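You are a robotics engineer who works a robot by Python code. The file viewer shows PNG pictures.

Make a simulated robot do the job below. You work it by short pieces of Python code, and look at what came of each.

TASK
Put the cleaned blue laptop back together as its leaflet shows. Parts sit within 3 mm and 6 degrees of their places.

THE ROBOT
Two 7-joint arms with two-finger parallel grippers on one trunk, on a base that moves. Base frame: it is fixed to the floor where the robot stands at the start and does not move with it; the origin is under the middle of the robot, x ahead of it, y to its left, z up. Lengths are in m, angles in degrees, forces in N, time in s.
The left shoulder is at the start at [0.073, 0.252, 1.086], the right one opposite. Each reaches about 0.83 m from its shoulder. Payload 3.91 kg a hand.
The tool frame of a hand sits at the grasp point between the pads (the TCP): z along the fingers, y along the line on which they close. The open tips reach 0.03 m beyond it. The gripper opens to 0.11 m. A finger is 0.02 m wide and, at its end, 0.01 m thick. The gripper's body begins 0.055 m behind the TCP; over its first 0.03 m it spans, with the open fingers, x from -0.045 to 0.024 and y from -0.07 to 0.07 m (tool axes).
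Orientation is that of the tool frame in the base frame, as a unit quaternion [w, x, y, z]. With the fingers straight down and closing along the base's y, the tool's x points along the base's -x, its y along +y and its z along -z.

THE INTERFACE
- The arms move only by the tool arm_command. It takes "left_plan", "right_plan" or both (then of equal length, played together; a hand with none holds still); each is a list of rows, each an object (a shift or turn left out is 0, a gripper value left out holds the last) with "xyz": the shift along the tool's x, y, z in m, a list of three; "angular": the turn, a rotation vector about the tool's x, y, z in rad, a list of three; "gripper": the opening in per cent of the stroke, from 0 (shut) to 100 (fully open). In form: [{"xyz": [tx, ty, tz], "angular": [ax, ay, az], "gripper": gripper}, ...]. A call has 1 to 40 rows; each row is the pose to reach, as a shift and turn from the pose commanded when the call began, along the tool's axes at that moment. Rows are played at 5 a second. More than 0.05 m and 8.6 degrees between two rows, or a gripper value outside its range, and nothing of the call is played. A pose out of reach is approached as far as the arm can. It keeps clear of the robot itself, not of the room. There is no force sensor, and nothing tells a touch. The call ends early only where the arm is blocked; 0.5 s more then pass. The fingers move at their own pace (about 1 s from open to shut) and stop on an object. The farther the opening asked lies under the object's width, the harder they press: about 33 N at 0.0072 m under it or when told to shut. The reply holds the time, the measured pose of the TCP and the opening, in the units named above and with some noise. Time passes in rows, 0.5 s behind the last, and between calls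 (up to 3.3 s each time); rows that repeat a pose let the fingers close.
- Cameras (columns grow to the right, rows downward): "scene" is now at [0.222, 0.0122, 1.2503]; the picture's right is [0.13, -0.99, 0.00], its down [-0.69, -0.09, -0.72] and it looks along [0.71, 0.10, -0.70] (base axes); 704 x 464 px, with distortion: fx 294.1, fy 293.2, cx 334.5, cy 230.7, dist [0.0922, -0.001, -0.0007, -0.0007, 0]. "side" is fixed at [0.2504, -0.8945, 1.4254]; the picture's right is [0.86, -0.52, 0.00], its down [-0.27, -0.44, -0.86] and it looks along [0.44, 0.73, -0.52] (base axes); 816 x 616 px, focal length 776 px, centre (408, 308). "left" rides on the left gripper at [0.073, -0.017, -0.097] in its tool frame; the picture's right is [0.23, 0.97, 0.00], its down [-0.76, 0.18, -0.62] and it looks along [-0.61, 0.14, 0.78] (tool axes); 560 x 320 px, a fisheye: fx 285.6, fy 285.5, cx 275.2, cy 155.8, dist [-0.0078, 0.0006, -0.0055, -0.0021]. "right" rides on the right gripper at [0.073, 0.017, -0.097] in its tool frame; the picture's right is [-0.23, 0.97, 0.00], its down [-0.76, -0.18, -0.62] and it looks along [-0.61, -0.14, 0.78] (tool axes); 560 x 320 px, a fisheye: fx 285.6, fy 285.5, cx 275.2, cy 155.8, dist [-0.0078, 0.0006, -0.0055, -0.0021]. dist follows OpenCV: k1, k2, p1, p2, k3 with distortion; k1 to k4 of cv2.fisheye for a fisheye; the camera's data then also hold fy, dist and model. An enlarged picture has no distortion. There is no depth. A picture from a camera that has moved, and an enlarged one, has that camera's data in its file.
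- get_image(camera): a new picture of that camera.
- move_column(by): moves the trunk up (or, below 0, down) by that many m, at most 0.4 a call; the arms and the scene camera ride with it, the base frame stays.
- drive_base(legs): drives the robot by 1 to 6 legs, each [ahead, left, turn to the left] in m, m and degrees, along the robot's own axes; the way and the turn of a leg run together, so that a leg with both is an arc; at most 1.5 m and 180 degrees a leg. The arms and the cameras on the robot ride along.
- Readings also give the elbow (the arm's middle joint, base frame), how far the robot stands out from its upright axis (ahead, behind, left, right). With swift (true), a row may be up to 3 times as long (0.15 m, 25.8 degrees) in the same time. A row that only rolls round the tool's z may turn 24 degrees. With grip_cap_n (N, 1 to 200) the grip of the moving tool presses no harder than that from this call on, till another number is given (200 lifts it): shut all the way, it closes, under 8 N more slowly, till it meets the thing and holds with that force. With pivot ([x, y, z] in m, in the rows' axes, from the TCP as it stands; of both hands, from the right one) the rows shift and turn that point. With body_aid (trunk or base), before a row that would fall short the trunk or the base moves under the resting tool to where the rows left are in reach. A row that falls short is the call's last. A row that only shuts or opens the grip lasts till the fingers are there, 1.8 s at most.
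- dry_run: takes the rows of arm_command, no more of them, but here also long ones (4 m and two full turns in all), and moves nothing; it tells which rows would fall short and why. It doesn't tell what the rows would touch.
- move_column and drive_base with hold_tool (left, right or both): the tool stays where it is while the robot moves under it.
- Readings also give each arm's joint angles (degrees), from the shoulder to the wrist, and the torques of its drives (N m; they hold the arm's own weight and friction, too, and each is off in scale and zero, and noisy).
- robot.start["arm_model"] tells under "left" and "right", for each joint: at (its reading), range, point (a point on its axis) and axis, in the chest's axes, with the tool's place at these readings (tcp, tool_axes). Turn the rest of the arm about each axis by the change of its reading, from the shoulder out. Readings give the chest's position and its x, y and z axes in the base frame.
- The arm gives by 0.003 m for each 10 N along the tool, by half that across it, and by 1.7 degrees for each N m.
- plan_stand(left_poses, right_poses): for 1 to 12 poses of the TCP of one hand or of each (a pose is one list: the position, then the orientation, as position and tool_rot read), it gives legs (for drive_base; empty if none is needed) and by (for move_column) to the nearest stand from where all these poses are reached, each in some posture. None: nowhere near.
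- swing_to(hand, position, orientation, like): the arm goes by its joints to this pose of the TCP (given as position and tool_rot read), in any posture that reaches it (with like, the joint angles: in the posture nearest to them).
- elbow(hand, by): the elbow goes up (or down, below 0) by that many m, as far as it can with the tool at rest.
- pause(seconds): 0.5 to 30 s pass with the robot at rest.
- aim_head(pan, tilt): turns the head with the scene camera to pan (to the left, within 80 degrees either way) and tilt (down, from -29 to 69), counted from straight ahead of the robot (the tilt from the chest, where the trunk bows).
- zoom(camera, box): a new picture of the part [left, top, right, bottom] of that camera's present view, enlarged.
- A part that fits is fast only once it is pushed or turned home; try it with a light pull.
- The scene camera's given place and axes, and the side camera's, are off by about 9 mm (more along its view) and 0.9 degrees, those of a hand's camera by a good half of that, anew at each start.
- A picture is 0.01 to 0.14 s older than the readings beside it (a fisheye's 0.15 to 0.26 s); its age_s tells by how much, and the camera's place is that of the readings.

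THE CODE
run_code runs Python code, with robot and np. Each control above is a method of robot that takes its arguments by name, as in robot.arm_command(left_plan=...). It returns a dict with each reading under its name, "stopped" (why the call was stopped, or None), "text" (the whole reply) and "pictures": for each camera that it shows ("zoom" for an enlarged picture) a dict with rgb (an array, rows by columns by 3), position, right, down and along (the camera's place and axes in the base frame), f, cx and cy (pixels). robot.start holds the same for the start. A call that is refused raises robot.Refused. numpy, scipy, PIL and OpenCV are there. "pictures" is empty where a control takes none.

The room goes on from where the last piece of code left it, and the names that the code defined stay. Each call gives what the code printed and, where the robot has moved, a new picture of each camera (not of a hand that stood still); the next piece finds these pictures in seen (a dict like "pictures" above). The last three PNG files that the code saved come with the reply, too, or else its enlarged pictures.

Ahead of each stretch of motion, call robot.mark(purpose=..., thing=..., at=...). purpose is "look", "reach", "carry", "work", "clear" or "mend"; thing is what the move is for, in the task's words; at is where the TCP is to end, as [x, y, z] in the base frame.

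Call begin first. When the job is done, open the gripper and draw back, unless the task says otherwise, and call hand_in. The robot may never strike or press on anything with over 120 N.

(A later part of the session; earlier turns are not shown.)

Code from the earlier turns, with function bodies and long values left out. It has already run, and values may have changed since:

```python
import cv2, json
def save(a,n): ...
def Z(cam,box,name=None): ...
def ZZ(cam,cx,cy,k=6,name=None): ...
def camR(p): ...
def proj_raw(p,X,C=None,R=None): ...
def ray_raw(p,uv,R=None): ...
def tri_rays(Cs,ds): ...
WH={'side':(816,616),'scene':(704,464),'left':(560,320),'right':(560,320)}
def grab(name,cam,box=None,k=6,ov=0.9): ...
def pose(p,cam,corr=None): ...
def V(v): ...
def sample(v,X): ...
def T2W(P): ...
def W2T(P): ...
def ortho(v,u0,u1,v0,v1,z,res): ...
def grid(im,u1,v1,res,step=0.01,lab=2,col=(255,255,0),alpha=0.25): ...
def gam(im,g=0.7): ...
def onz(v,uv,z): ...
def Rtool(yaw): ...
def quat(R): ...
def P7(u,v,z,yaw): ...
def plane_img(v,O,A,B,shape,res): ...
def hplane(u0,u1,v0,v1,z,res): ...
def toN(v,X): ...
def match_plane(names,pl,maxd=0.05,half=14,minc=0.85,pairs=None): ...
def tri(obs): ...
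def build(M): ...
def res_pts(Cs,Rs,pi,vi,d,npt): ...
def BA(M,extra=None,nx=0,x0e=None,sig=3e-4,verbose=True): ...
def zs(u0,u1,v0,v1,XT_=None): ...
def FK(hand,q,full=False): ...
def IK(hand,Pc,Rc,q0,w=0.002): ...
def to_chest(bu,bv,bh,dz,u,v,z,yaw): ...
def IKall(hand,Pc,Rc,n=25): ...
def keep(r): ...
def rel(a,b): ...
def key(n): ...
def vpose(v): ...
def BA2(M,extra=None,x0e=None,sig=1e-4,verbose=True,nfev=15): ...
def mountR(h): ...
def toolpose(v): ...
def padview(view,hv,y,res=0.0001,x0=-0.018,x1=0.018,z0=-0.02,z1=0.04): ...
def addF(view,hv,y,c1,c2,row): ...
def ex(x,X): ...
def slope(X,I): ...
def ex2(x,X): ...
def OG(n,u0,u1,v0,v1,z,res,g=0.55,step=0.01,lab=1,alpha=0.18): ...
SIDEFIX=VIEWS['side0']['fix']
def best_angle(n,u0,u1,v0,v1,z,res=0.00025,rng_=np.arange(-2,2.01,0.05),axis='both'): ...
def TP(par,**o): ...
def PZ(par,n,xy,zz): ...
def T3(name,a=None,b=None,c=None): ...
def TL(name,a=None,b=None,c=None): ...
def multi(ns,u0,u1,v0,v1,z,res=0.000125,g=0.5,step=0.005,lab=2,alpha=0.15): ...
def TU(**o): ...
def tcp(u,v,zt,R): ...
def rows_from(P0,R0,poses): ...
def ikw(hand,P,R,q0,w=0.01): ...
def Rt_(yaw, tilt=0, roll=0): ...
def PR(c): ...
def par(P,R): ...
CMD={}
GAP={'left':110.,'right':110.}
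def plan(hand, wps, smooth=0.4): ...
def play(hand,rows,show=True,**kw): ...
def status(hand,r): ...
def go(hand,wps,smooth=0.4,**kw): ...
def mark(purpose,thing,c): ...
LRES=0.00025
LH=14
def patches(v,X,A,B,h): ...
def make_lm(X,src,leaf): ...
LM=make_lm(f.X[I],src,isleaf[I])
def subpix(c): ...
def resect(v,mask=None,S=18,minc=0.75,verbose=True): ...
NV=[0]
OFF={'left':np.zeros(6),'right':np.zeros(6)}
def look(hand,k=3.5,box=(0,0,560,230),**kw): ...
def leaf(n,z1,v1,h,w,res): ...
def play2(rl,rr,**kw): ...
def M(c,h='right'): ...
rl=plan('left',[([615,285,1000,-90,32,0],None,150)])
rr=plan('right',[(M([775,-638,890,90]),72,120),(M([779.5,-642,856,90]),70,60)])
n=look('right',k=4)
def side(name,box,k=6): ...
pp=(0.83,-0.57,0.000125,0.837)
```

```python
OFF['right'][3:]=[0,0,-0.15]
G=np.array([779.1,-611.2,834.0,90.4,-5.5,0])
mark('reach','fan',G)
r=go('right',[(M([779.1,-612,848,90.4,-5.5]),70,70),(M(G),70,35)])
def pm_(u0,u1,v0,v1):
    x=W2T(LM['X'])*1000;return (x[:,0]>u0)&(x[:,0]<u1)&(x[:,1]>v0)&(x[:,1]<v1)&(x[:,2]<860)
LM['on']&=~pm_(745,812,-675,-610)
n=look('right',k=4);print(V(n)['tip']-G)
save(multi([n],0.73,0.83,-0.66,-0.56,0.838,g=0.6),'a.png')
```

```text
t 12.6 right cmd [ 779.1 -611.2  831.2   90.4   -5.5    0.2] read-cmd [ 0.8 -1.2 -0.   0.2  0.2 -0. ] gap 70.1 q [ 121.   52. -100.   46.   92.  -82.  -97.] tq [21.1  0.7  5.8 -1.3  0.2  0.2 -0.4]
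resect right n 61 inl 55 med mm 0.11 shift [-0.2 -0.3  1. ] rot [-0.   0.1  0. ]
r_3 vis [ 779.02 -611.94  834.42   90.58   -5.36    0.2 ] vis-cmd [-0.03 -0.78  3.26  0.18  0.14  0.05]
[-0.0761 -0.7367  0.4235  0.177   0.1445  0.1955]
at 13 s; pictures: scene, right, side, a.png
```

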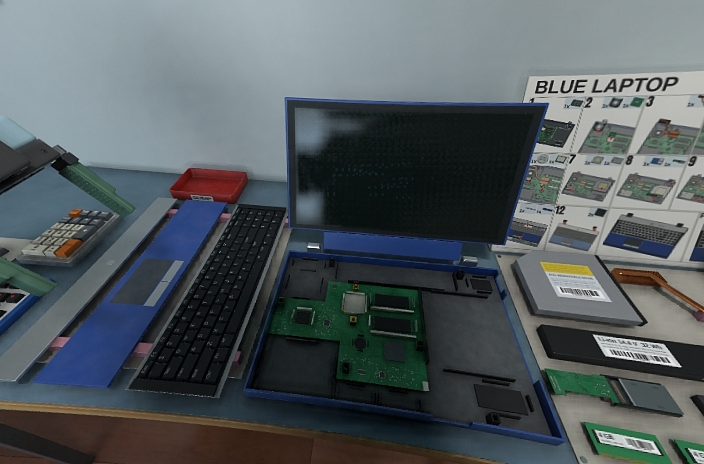

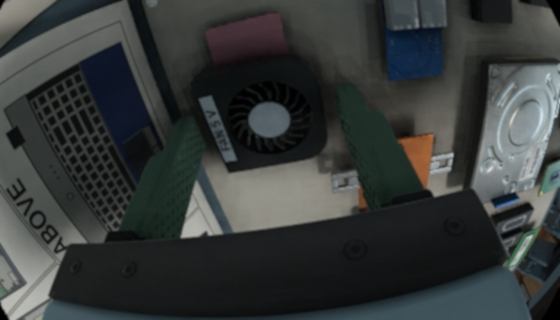

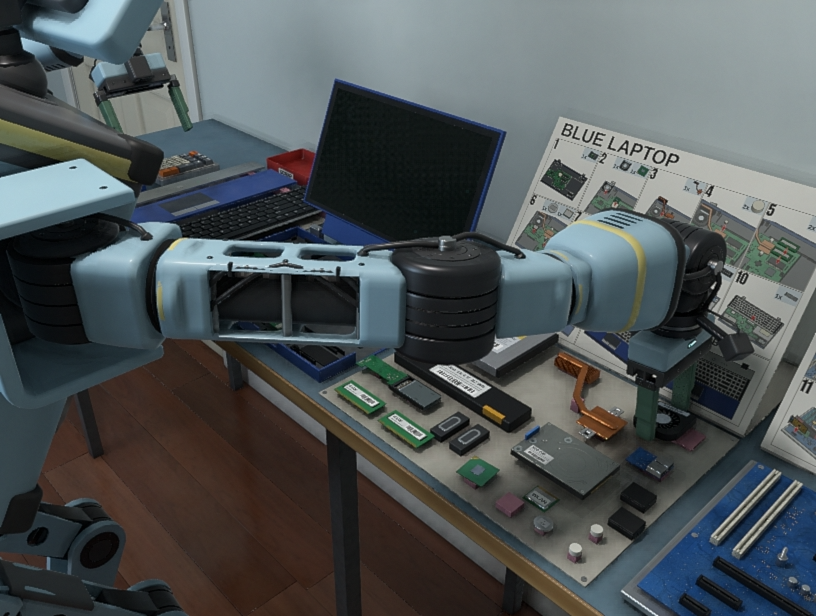

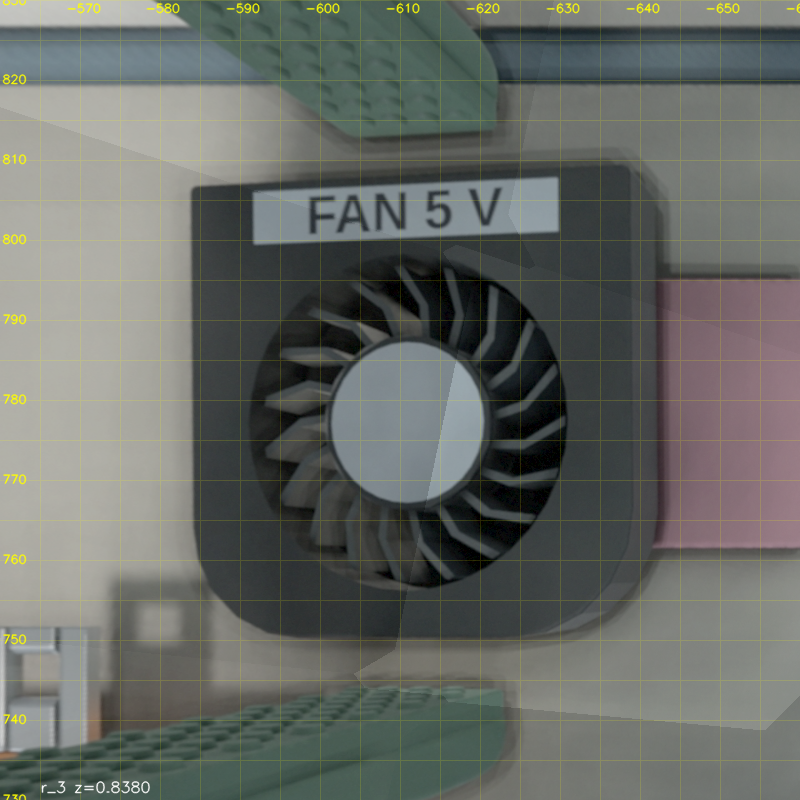

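```python
OFF['right'][3:]=[0.1,0.1,0]
def close(hand,c=None,cap=25,to=0):
    c=CMD[hand] if c is None else c
    r=play(hand,np.array([np.r_[c,to]]),grip_cap_n=cap) if np.allclose(c,CMD[hand]) else play(hand,np.array([np.r_[c,GAP[hand]],np.r_[c,to]]),grip_cap_n=cap)
    return r[hand+'_finger_gap']*1000
g=close('right',M(G),25)
if 53<g<60:
    mark('carry','fan',[710.1,74.2,832.6,90])
    r=go('right',[(M([778,-609,870,90.2,-3]),None,70),(M([715,-470,892,90]),None,200),(M([710,45,888,90]),None,220),(M([710.1,74.2,866,90]),None,90),(M([710.1,74.2,846,90]),None,50)])
    n=look('right',k=4)
```

```text
t 13.6 right cmd [ 779.1 -610.4  830.7   90.3   -5.6    0. ] read-cmd [ 0.7 -0.8 -0.3 -0.2  0.1 -0. ] gap 57.3 q [ 121.   52. -100.   46.   92.  -82.  -97.] tq [20.8  0.4  5.6 -1.3  0.1  0.  -0.4]
t 19.0 right cmd [710.1  75.  842.7  89.9  -0.1   0. ] read-cmd [ 0.7  0.4 -0.9 -0.1  0.   0.1] gap 57.3 q [123.  -8. -99.  64.  96. -83. -19.] tq [22.6  2.1  7.5 -0.8  0.2  0.2 -0.3]
resect right n 30 inl 24 med mm 0.13 shift [0.2 1.  1.9] rot [ 0.13  0.13 -0.12]
r_4 vis [710.14  75.81 844.72  89.7   -0.08   0.14] vis-cmd [ 0.01  0.83  1.98 -0.2   0.02  0.14]
at 19 s; pictures: scene, right, side, 314_zoom.png, 315_zoom.png, 316_zoom.png
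```

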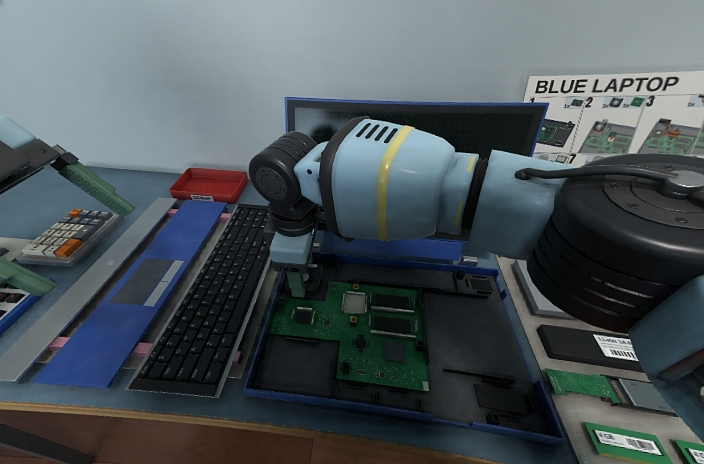

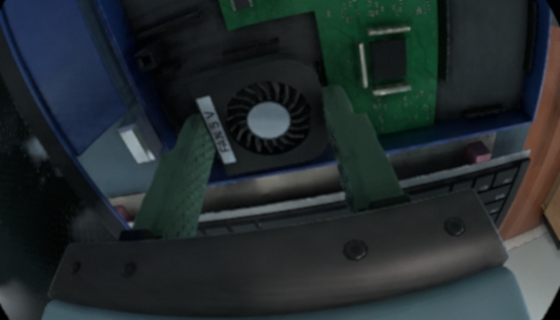

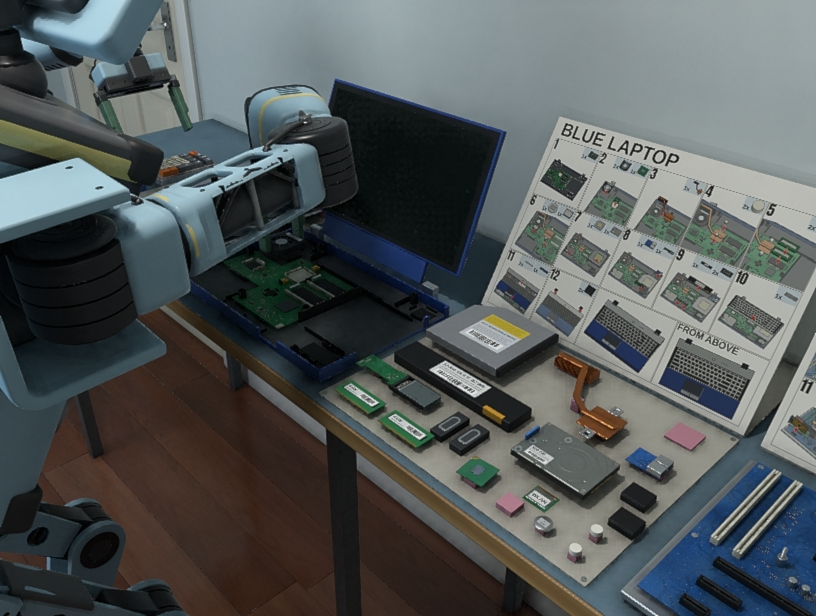

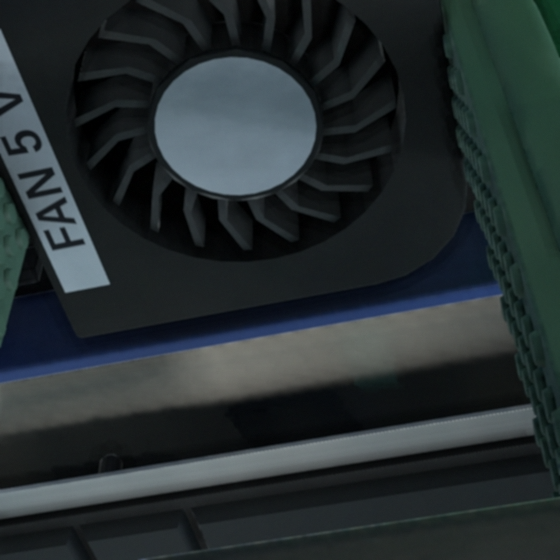

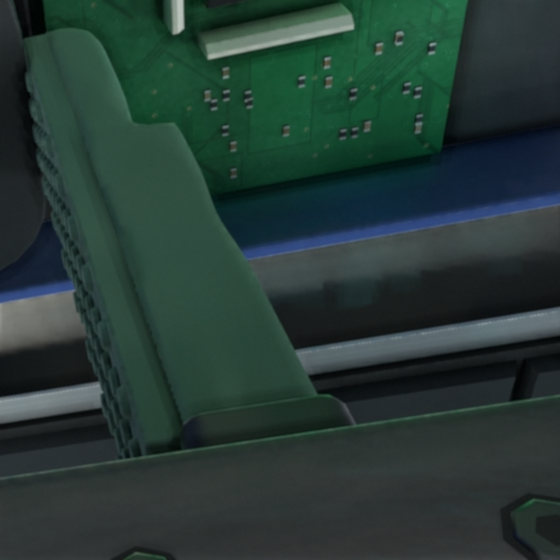

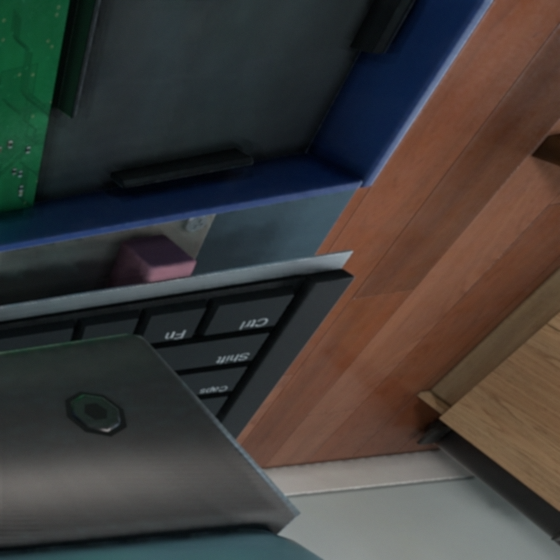

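```python
def obs(cam,u0,u1,v0,v1,z=835,k=6,res=True,**kw):
    NV[0]+=1;n='%s_%d'%({'scene':'c','side':'s','left':'l','right':'r'}[cam],NV[0])
    b=robot.get_image(camera=cam)['pictures'][cam];C,R=SIDEFIX if cam=='side' else pose(b,cam)
    uv=proj_raw(b,T2W(np.array([[u,v,z] for u in(u0,u1) for v in(v0,v1)])/1000),C,R);W,H=WH[cam]
    lo=np.clip(uv.min(0)-3,0,[W,H]);hi=np.clip(uv.max(0)+3,0,[W,H])
    v=grab(n,cam,[lo[0],lo[1],hi[0],hi[1]],k)
    if res: resect(v,**kw)
    return n
def show(ns,uc,vc,z,hu=45,hv=45,res=0.15,g=0.6,box=None,f='a.png',step=5):
    ims=[]
    for n in ns:
        u1,v1=(uc+hu)/1000,(vc+hv)/1000
        im=OG(n,(uc-hu)/1000,u1,(vc-hv)/1000,v1,z/1000,res/1000,g,step/1000,2,0.12)
        for b in ([] if box is None else box if isinstance(box[0],(list,tuple)) else [box]):
            a=np.radians(b[4] if len(b)>4 else 0);pts=[]
            for su,sv in((1,1),(1,-1),(-1,-1),(-1,1)):
                du,dv=su*b[2]/2,sv*b[3]/2;u=b[0]+du*np.cos(a)-dv*np.sin(a);v=b[1]+du*np.sin(a)+dv*np.cos(a)
                pts.append([(vc+hv-v)/res*16,(uc+hu-u)/res*16])
            o=im.copy();cv2.polylines(o,[np.round(pts).astype(np.int32)],True,(255,40,40),1,cv2.LINE_AA,4);im=cv2.addWeighted(o,0.7,im,0.3,0)
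        ims.append(im)
    im=np.hstack(ims)
    if f: save(im,f)
    return im
nl=obs('left',620,760,-40,110);nc=obs('scene',590,760,-40,120);ns=obs('side',680,740,40,110)
t=V('r_4')['tip'];show(['r_4',nl,ns],710,74,t[2]+4.2,40,40,box=(t[0],t[1],57.7,57.7,t[3]-90));
```

```text
resect left n 60 inl 31 med mm 0.29 shift [ 0.4 -1.   1.9] rot [ 0.03 -0.13 -0.01]
resect scene n 257 inl 179 med mm 0.18 shift [0.2 0.2 0.3] rot [-0.02  0.03 -0.01]
at 19 s; pictures: a.png
```

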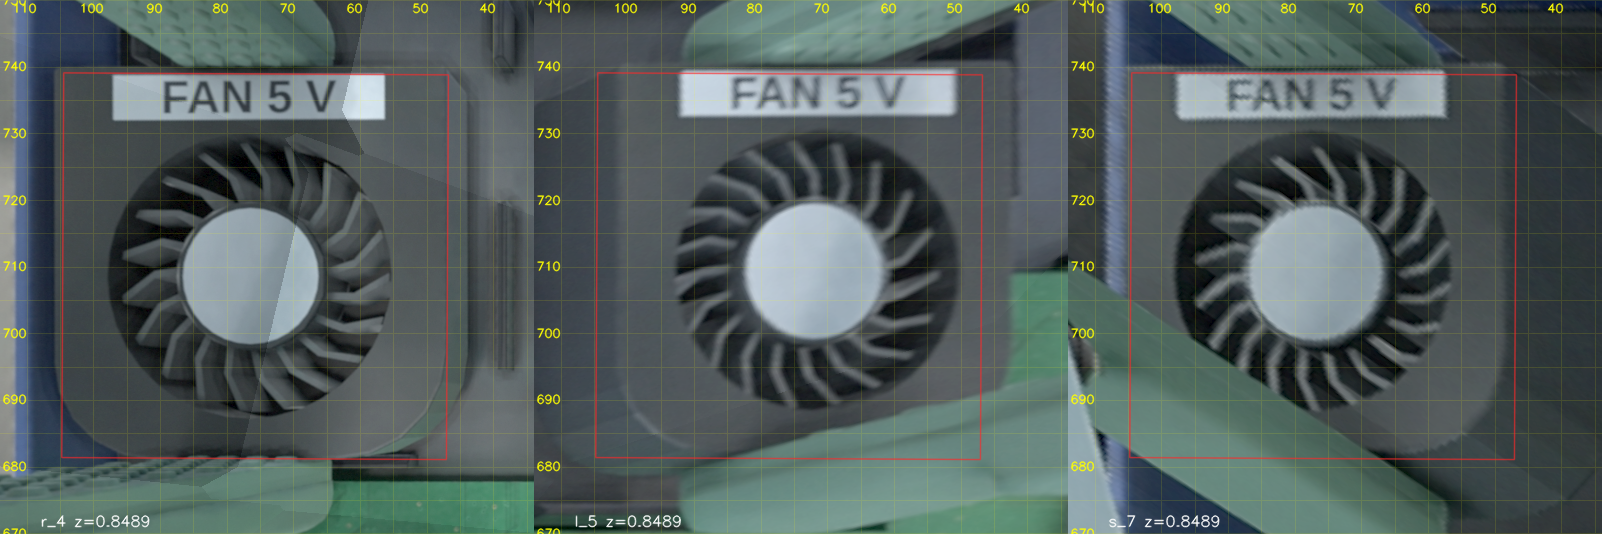

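```python
def resid(n,S=10):
    v=V(n);C,R=vpose(v);W,H=WH[v['cam']];uv=proj_raw(v['base'],LM['X'],C,R);z=(LM['X']-C)@R[:,2]
    I=np.where(LM['on']&(z>0.03)&(uv[:,0]>5)&(uv[:,0]<W-5)&(uv[:,1]>5)&(uv[:,1]<H-5))[0]
    Pn=patches(v,LM['X'][I],LM['A'][I],LM['B'][I],LH+S);out=[]
    for i,p in zip(I,Pn):
        o=subpix(cv2.matchTemplate(p,LM['P'][i],cv2.TM_CCOEFF_NORMED))
        if o is None or o[1]<0.75: continue
        d=(o[0]-S)*LRES*1000;out.append(np.r_[W2T(LM['X'][i])*1000,-d[1],-d[0],o[1]])
    return np.array(out)
ims=[]
for n in [nc,'r_4',nl]:
    o=resid(n);im=gam(ortho(n,0.52,0.92,-0.3,0.3,0.8315,0.001),0.8).copy()
    for u,v,z,du,dv,c in o: cv2.line(im,(int(300-v),int(920-u)),(int(300-v-dv*30),int(920-u-du*30)),(255,0,0),1);cv2.circle(im,(int(300-v),int(920-u)),1,(255,255,0))
    ims.append(im)
save(np.hstack(ims),'a.png');print(V(nc)['base']['age_s'],[t['position'] for t in V(nc)['tiles']][:3],V(nc)['base']['position'],len(V(nc)['tiles']))
```

```text
0.034 [array([0.4006, 0.0764, 1.2509]), array([0.4006, 0.0764, 1.2509]), array([0.4006, 0.0764, 1.2509])] [0.4006 0.0764 1.2509] 4
at 19 s; pictures: a.png
```

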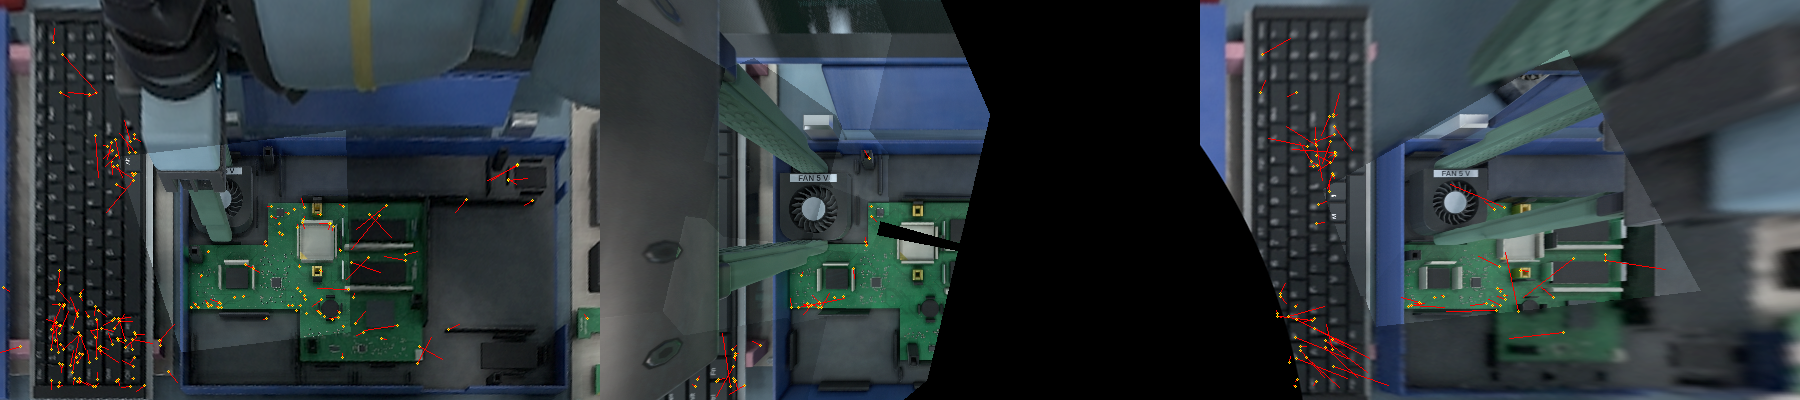

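```python
def intile(v,X,m=12):
    C,R=vpose(v);q=(X-C)@R;n=q[:,:2]/q[:,2:3];ok=np.zeros(len(X),bool)
    for t in v['tiles']:
        H,W=t['rgb'].shape[:2];u=n[:,0]*t['f']+t['cx'];w=n[:,1]*t['f']+t['cy'];ok|=(u>m)&(u<W-m)&(w>m)&(w<H-m)
    return ok&(q[:,2]>0.03)
_resect=resect
def resect(v,mask=None,**kw):
    v=V(v);v.pop('fix',None)
    if v['cam']=='side': v['fix']=SIDEFIX;return
    m=intile(v,LM['X']);return _resect(v,m if mask is None else m&mask,**kw)
def densify(ref,others,u0,u1,v0,v1,z,dz=1.2,n=500,mind=14,minv=2):
    g=cv2.cvtColor(ortho(ref,u0/1e3,u1/1e3,v0/1e3,v1/1e3,z/1e3,LRES),cv2.COLOR_RGB2GRAY)
    c=cv2.goodFeaturesToTrack(g,n,0.002,mind,blockSize=11).reshape(-1,2)
    X=T2W(np.c_[u1/1e3-c[:,1]*LRES,v1/1e3-c[:,0]*LRES,np.full(len(c),z/1e3)]);A=np.tile(T2W([-1,0,0]),(len(X),1));B=np.tile(T2W([0,-1,0]),(len(X),1))
    P0=patches(ref,X,A,B,LH);S=8;ob=[{ref:toN(ref,x)} for x in X]
    for o in others:
        ok=intile(V(o),X)
        for i,p in enumerate(patches(o,X,A,B,LH+S)):
            r=subpix(cv2.matchTemplate(p,P0[i],cv2.TM_CCOEFF_NORMED))
            if ok[i] and r is not None and r[1]>0.78: d=(r[0]-S)*LRES;ob[i][o]=toN(o,X[i]+d[0]*B[i]+d[1]*A[i])
    out=[]
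    for o in ob:
        if len(o)<minv+1: continue
        x,e=tri(o)
        if max(e)<0.00013 and abs(x[2]*1000-z)<dz: out.append(x)
    out=np.array(out);print(len(X),len(out),np.percentile(out[:,2]*1000,[10,50,90]));return out
def addlm(X,src):
    L=make_lm(X,[src]*len(X),np.zeros(len(X),bool))
    for k in LM: LM[k]=np.concatenate([LM[k],L[k]])
Xn=densify('scene1',['left1','left0','side1','side0','scene0','right1'],560,720,-120,110,831.4)
LM['on']&=~pm_(520,800,-265,118);addlm(Xn,'scene1')
LM['on']&=~pm_(678,745,40,110)
for n in [nc,nl,'r_4']: resect(n)
t=par(*toolpose('r_4'));print(t)
show(['r_4',nl,ns,nc],710,74,850,35,35,box=(t[0],t[1],57.7,57.7,t[3]-90));
```

```text
500 186 [830.8202 831.1359 831.4185]
resect scene n 131 inl 130 med mm 0.02 shift [-0.2  0.2  0.1] rot [-0.02 -0.02 -0.01]
resect left n 18 inl 16 med mm 0.1 shift [ 0.8 -0.8  1.6] rot [-0.02 -0.01 -0.  ]
resect right n 53 inl 51 med mm 0.07 shift [0.2 0.9 1.9] rot [ 0.15  0.09 -0.13]
[710.1262  75.759  844.796   89.6972  -0.0623   0.1744]
at 19 s; pictures: a.png
```

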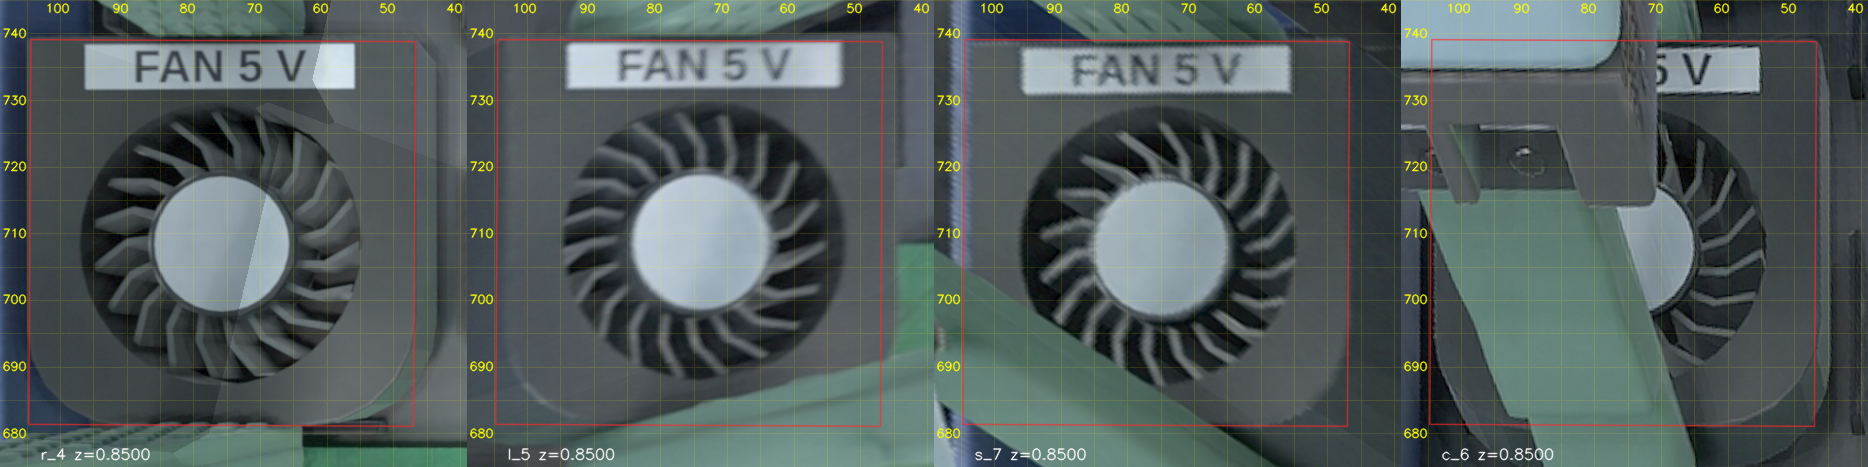

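```python
def plan(hand,wps,smooth=0.4,tail=2):
    c=CMD[hand].copy();g=GAP[hand];ts=[0];xs=[np.r_[c,g]]
    for w in wps:
        if isinstance(w[0],str): T=w[1];n=c;g2=g if len(w)<3 or w[2] is None else w[2]
        else:
            n=np.array(list(w[0])+[0]*(6-len(w[0])),float);g2=g if w[1] is None else w[1]
            (Pa,Ra),(Pb,Rb)=PR(c),PR(n);T=max(np.linalg.norm(Pb-Pa)*1000/w[2],np.linalg.norm(n[3:]-c[3:])/40,0.05)
        ts.append(ts[-1]+T);xs.append(np.r_[n,g2]);c=n;g=g2
    ts=np.array(ts);xs=np.array(xs);N=int(np.ceil((ts[-1]+smooth)/0.2-1e-6));out=[]
    for k in range(1,N+1):
        t=(ts[-1]+smooth)*k/N-smooth/2+np.linspace(-smooth/2,smooth/2,21)
        out.append([np.interp(t,ts,xs[:,j]).mean() for j in range(7)])
    out[-1]=list(xs[-1]);out=np.array(out)
    if tail and len(out)>1:   # ease the last step out over further rows
        a,b=out[-2].copy(),out[-1].copy();ex=[b+(a-b)*w for w in [0.15,0.02][:tail]]
        for e in ex: e[6]=b[6]
        out=np.vstack([out[:-1]]+ex+[b])
    return out
def D(du=0,dv=0,dz=0,dy=0,dt=0,dr=0,h='right'): return CMD[h]+[du,dv,dz,dy,dt,dr]
r=go('right',[(D(0.2,-0.9,-4,-0.1),None,30),(D(0.2,-0.9,-11.4,-0.1),None,20)])
n=look('right',k=4)
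nl=obs('left',620,760,-40,110)
show([n,nl],710,74,838,40,40,box=(710.1,74.2,57.7,57.7));
```

```text
t 20.5 right cmd [710.3  74.1 831.3  89.8  -0.1   0. ] read-cmd [ 1.7  0.4  2.2 -0.   0.   0.1] gap 57.3 q [122.  -8. -99.  64.  95. -82. -19.] tq [23.3  1.1  7.5 -0.8  0.3  0.1 -0.3]
resect right n 56 inl 54 med mm 0.07 shift [-0.4  0.9  0.6] rot [ 0.09 -0.04  0.1 ]
r_8 vis [710.26  74.65 832.95  89.7   -0.11   0.12] vis-cmd [-0.07  0.57  1.61 -0.1  -0.01  0.12]
resect left n 19 inl 17 med mm 0.1 shift [ 0.6 -0.6  1.3] rot [-0.06 -0.03  0.02]
at 21 s; pictures: scene, right, side, a.png
```

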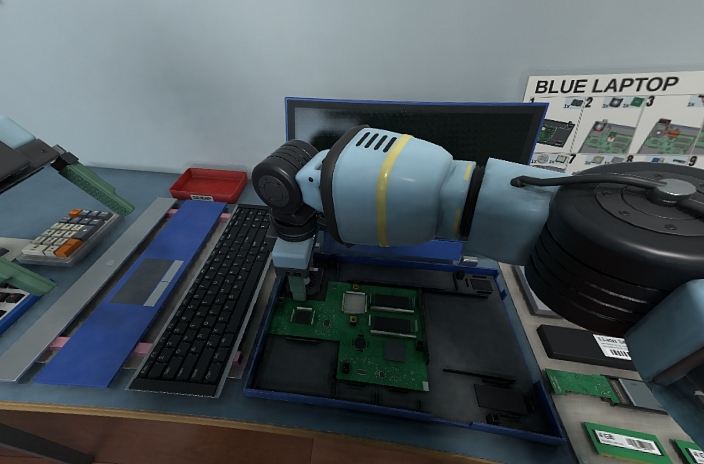

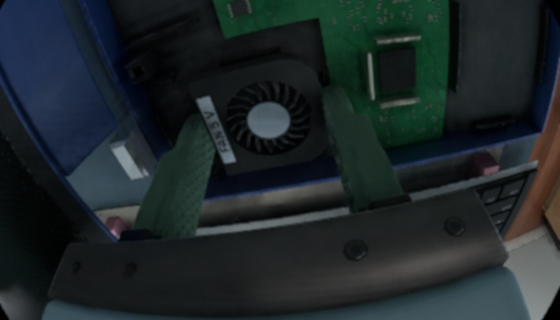

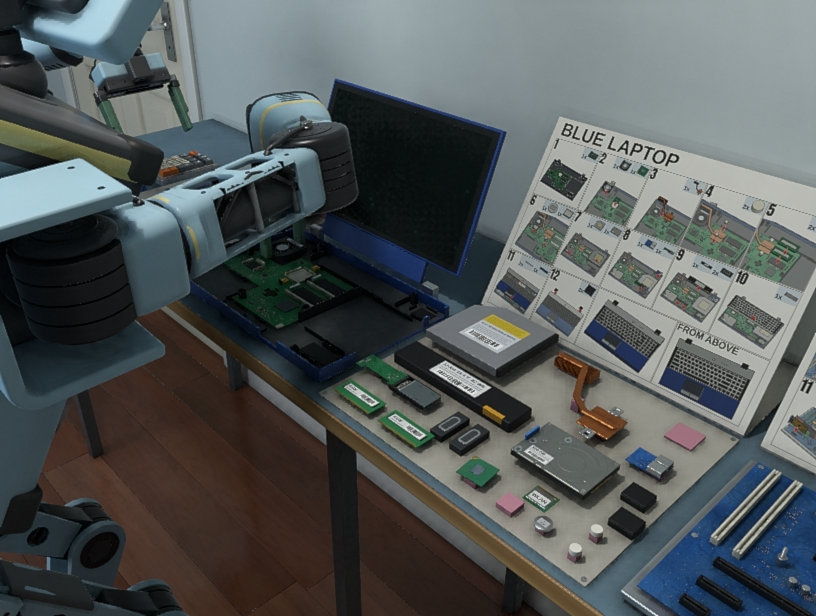

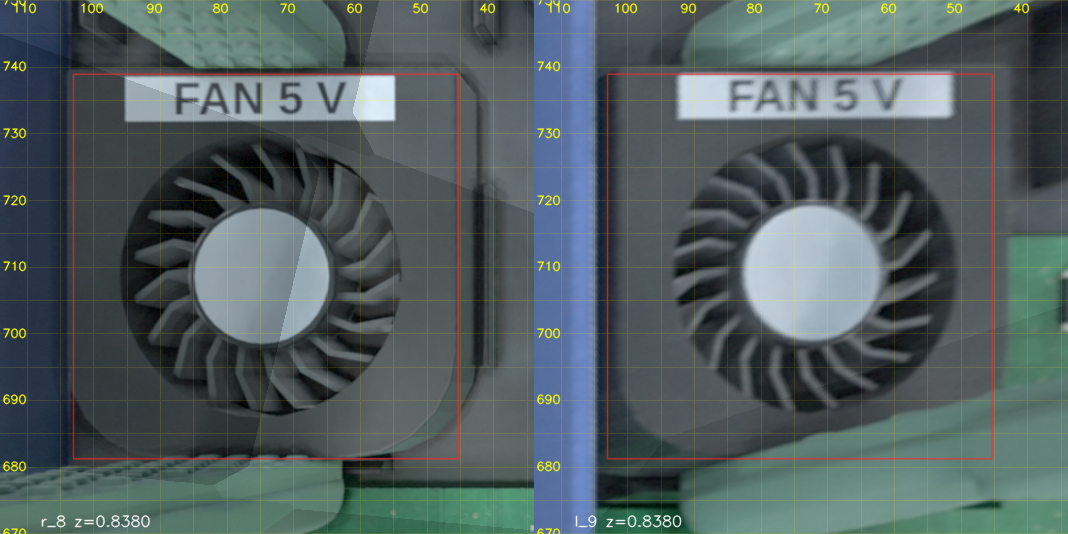

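```python
a=show(['scene1','left1','side0'],678,-17,833,42,32,res=0.11,f=None,g=0.8)
b=show(['scene0','side0','right1'],547.5,-520,836.5,28,32,res=0.11,f=None,box=(547.5,-519.85,34.7,34.7,5))
save(np.vstack([a,b]),'a.png')
```

```text
at 21 s; pictures: a.png
```

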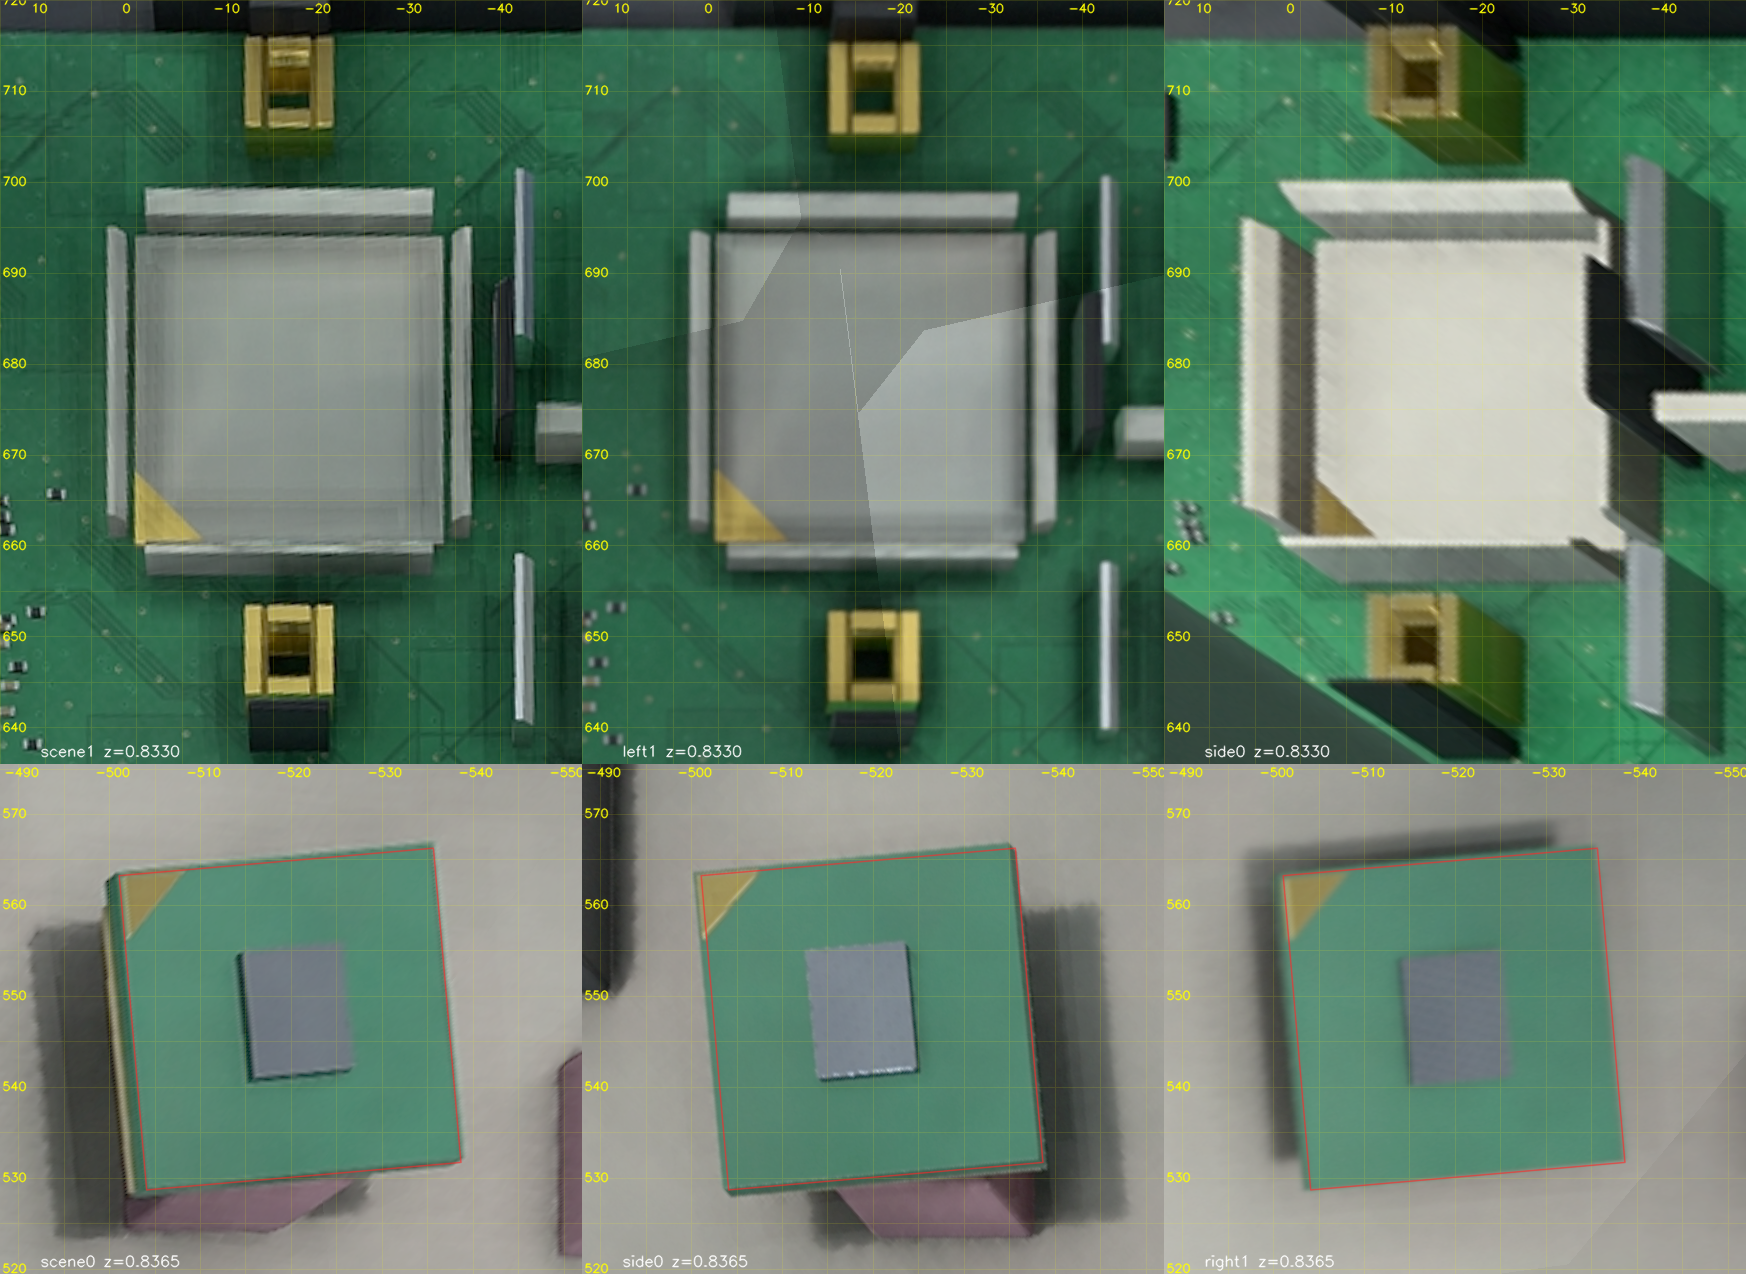

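```python
OFF['right']=np.array([0,0,1.7,0,0,0])
mark('clear','fan',D(dz=35))
r=play('right',np.array([np.r_[CMD['right'],66]]),show=False)
G=np.array([547.5,-519.85,834.4,5,0,0])
mark('reach','CPU',G)
r=go('right',[(D(dz=40),66,80),(M([660,-100,900,65]),56,220),(M([560,-480,890,10]),45,220),(M([547.5,-519.85,868,5]),45,100),(M([547.5,-519.85,848,5]),45,50)])
n=look('right',k=4);nc=obs('scene',640,760,20,115)
a=show([n],547.5,-520,836.5,30,40,box=(547.5,-519.85,34.7,34.7,5),f=None);b=show([nc],710,74,836.6,30,40,box=(710.1,74.2,57.7,57.7),f=None);save(np.hstack([a,b]),'a.png')
```

```text
t 26.0 right cmd [ 547.5 -519.8  846.3    5.     0.     0. ] read-cmd [-0.2 -0.7  0.3 -0.1  0.2  0. ] gap 45.0 q [ 133.   95. -105.  118.   88.  -88.   17.] tq [ 7.2 -2.1  8.3  0.1  0.3  0.1 -0.3]
resect right n 87 inl 80 med mm 0.06 shift [-0.3  1.2  1.4] rot [ 0.03 -0.12 -0.03]
r_10 vis [ 546.64 -519.82  848.78    5.      0.27    0.09] vis-cmd [-0.86  0.03  2.48 -0.    0.27  0.09]
resect scene n 86 inl 84 med mm 0.02 shift [-0.1  0.2  0. ] rot [-0.02 -0.01  0.01]
Traceback (most recent call last):
  File "code43", line 9, in <module>
    a=show([n],547.5,-520,836.5,30,40,box=(547.5,-519.85,34.7,34.7,5),f=None);b=show([nc],710,74,836.6,30,40,box=(710.1,74.2,57.7,57.7),f=None);save(np.hstack([a,b]),'a.png')
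                                                                                                                                                     ~~~~~~~~~^^^^^^^
ValueError: all the input array dimensions except for the concatenation axis must match exactly, but along dimension 0, the array at index 0 has size 401 and the array at index 1 has size 400
at 26 s; pictures: scene, right, side, 359_zoom.png, 360_zoom.png, 363_zoom.png
```

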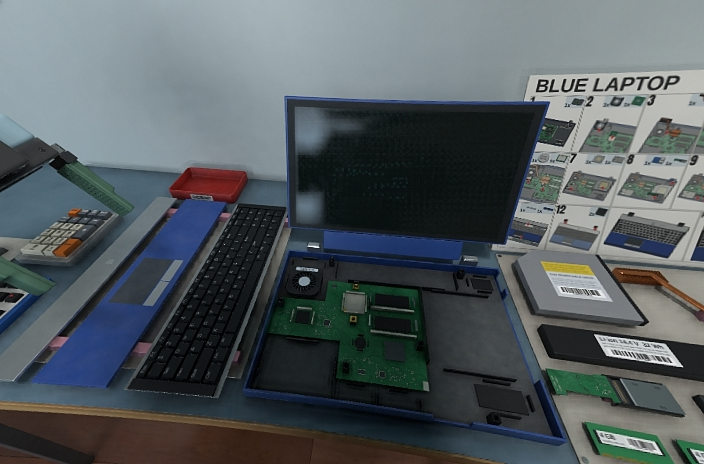

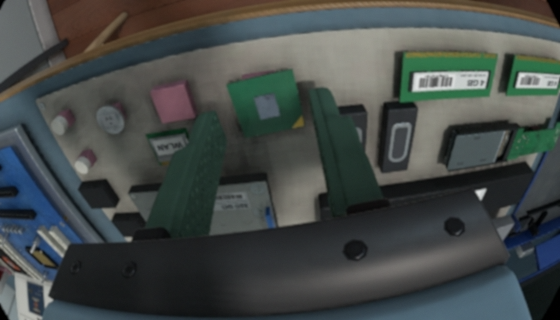

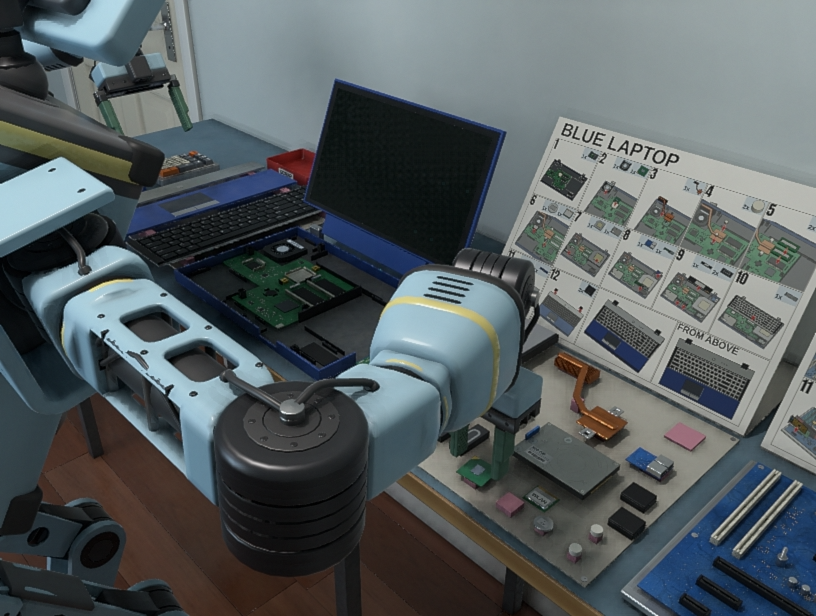

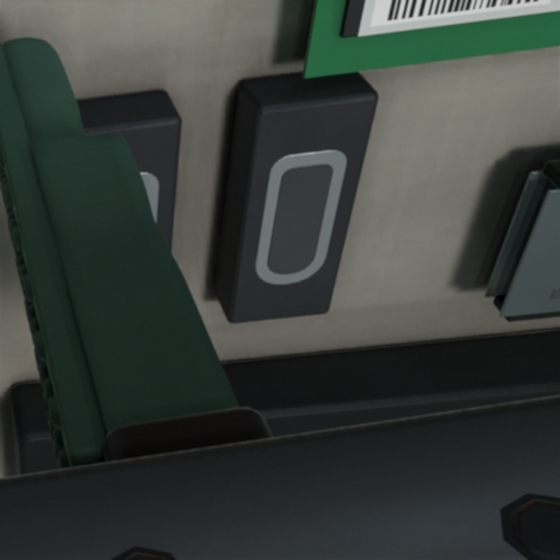

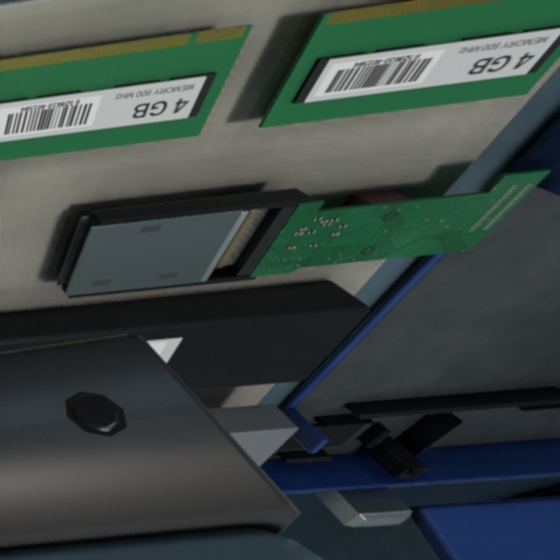

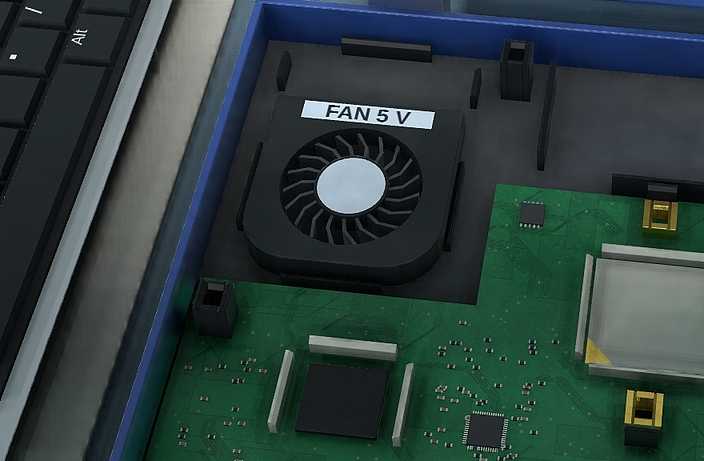

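```python
def cat(*ims,f='a.png',ax=1):
    m=max(i.shape[1-ax] for i in ims);o=[np.pad(i,[(0,m-i.shape[0]),(0,0),(0,0)] if ax==1 else [(0,0),(0,m-i.shape[1]),(0,0)]) for i in ims]
    im=np.concatenate(o,ax)
    if f: save(im,f)
    return im
ns=obs('side',680,740,40,110)
cat(show(['r_10'],547.5,-520,836.5,30,30,box=(547.5,-519.85,34.7,34.7,5),f=None),show([nc,ns],710,74,836.6,35,35,box=(710.1,74.2,57.7,57.7),f=None));
```

```text
at 26 s; pictures: a.png
```

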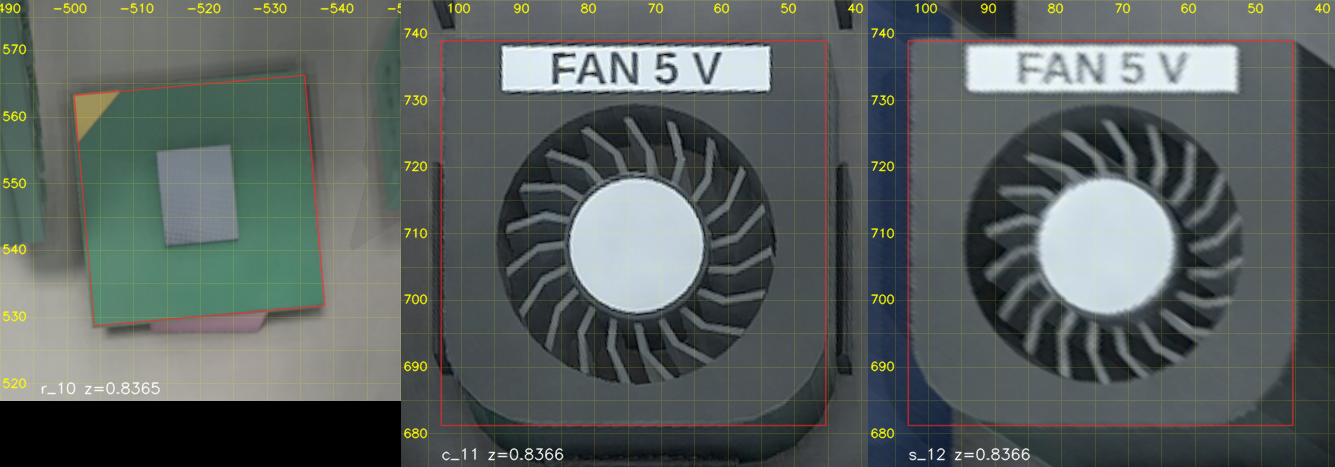

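```python
def padchk(view,hv,sgn):
    g=V(hv).get('gap',110);return padview(view,hv,sgn*(g/2000+0.0008))[200:]
G=np.array([547.5,-519.85,834.2,5,0,0])
r=go('right',[(M(G),44,30)],tail=1)
g=close('right',cap=15)
LM['on']&=~pm_(525,570,-542,-498)
if 31<g<37:
    mark('carry','CPU',[677.8,-16.9,836.2,90])
    OFF['right']=np.array([0,0.5,1.8,0,0,0])
    r=go('right',[(D(dz=30),None,60),(M([580,-420,885,25]),None,200),(M([670,-60,880,86]),None,220),(M([677.8,-16.9,862,90]),None,90),(M([677.8,-16.9,845,90]),None,40)])
    n=look('right',k=4);nl=obs('left',600,720,-70,100);nc=obs('scene',590,720,-70,40)
    t=V(n)['tip'];show([n,nl,nc],678,-17,t[2]+2.4,28,28,res=0.11,box=(677.8,-16.9,35,35));
```

```text
t 27.5 right cmd [ 548.4 -519.9  831.7    5.    -0.3   -0.1] read-cmd [ 0.9  0.4  0.1 -0.1 -0.1  0. ] gap 45.0 q [ 131.   94. -106.  117.   87.  -86.   18.] tq [ 7.2 -1.9  8.1 -0.3  0.2  0.2 -0.3]
t 28.6 right cmd [ 548.4 -519.9  831.7    5.    -0.3   -0.1] read-cmd [ 0.9  0.4  0.1 -0.1 -0.1  0. ] gap 34.3 q [ 131.   94. -106.  117.   87.  -86.   18.] tq [ 7.6 -1.7  8.3 -0.1  0.3  0.1 -0.4]
t 33.3 right cmd [677.8 -17.4 843.2  90.    0.    0. ] read-cmd [ 1.2 -0.4 -0.4  0.  -0.   0.2] gap 34.3 q [ 126.   10. -101.   90.   95.  -80.  -12.] tq [21.7  1.1  8.4 -1.2  0.2  0.2 -0.3]
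resect right n 64 inl 59 med mm 0.05 shift [0.6 0.6 1.3] rot [ 0.07 -0.11 -0.02]
r_13 vis [677.17 -17.06 845.35  90.06   0.1    0.17] vis-cmd [-0.63  0.34  2.15  0.06  0.1   0.17]
resect left n 21 inl 20 med mm 0.11 shift [ 0.4 -0.5  1.4] rot [-0.06 -0.12 -0.  ]
resect scene n 106 inl 106 med mm 0.02 shift [-0.   0.2  0.1] rot [-0.01  0.01 -0.01]
at 33 s; pictures: scene, right, side, a.png
```

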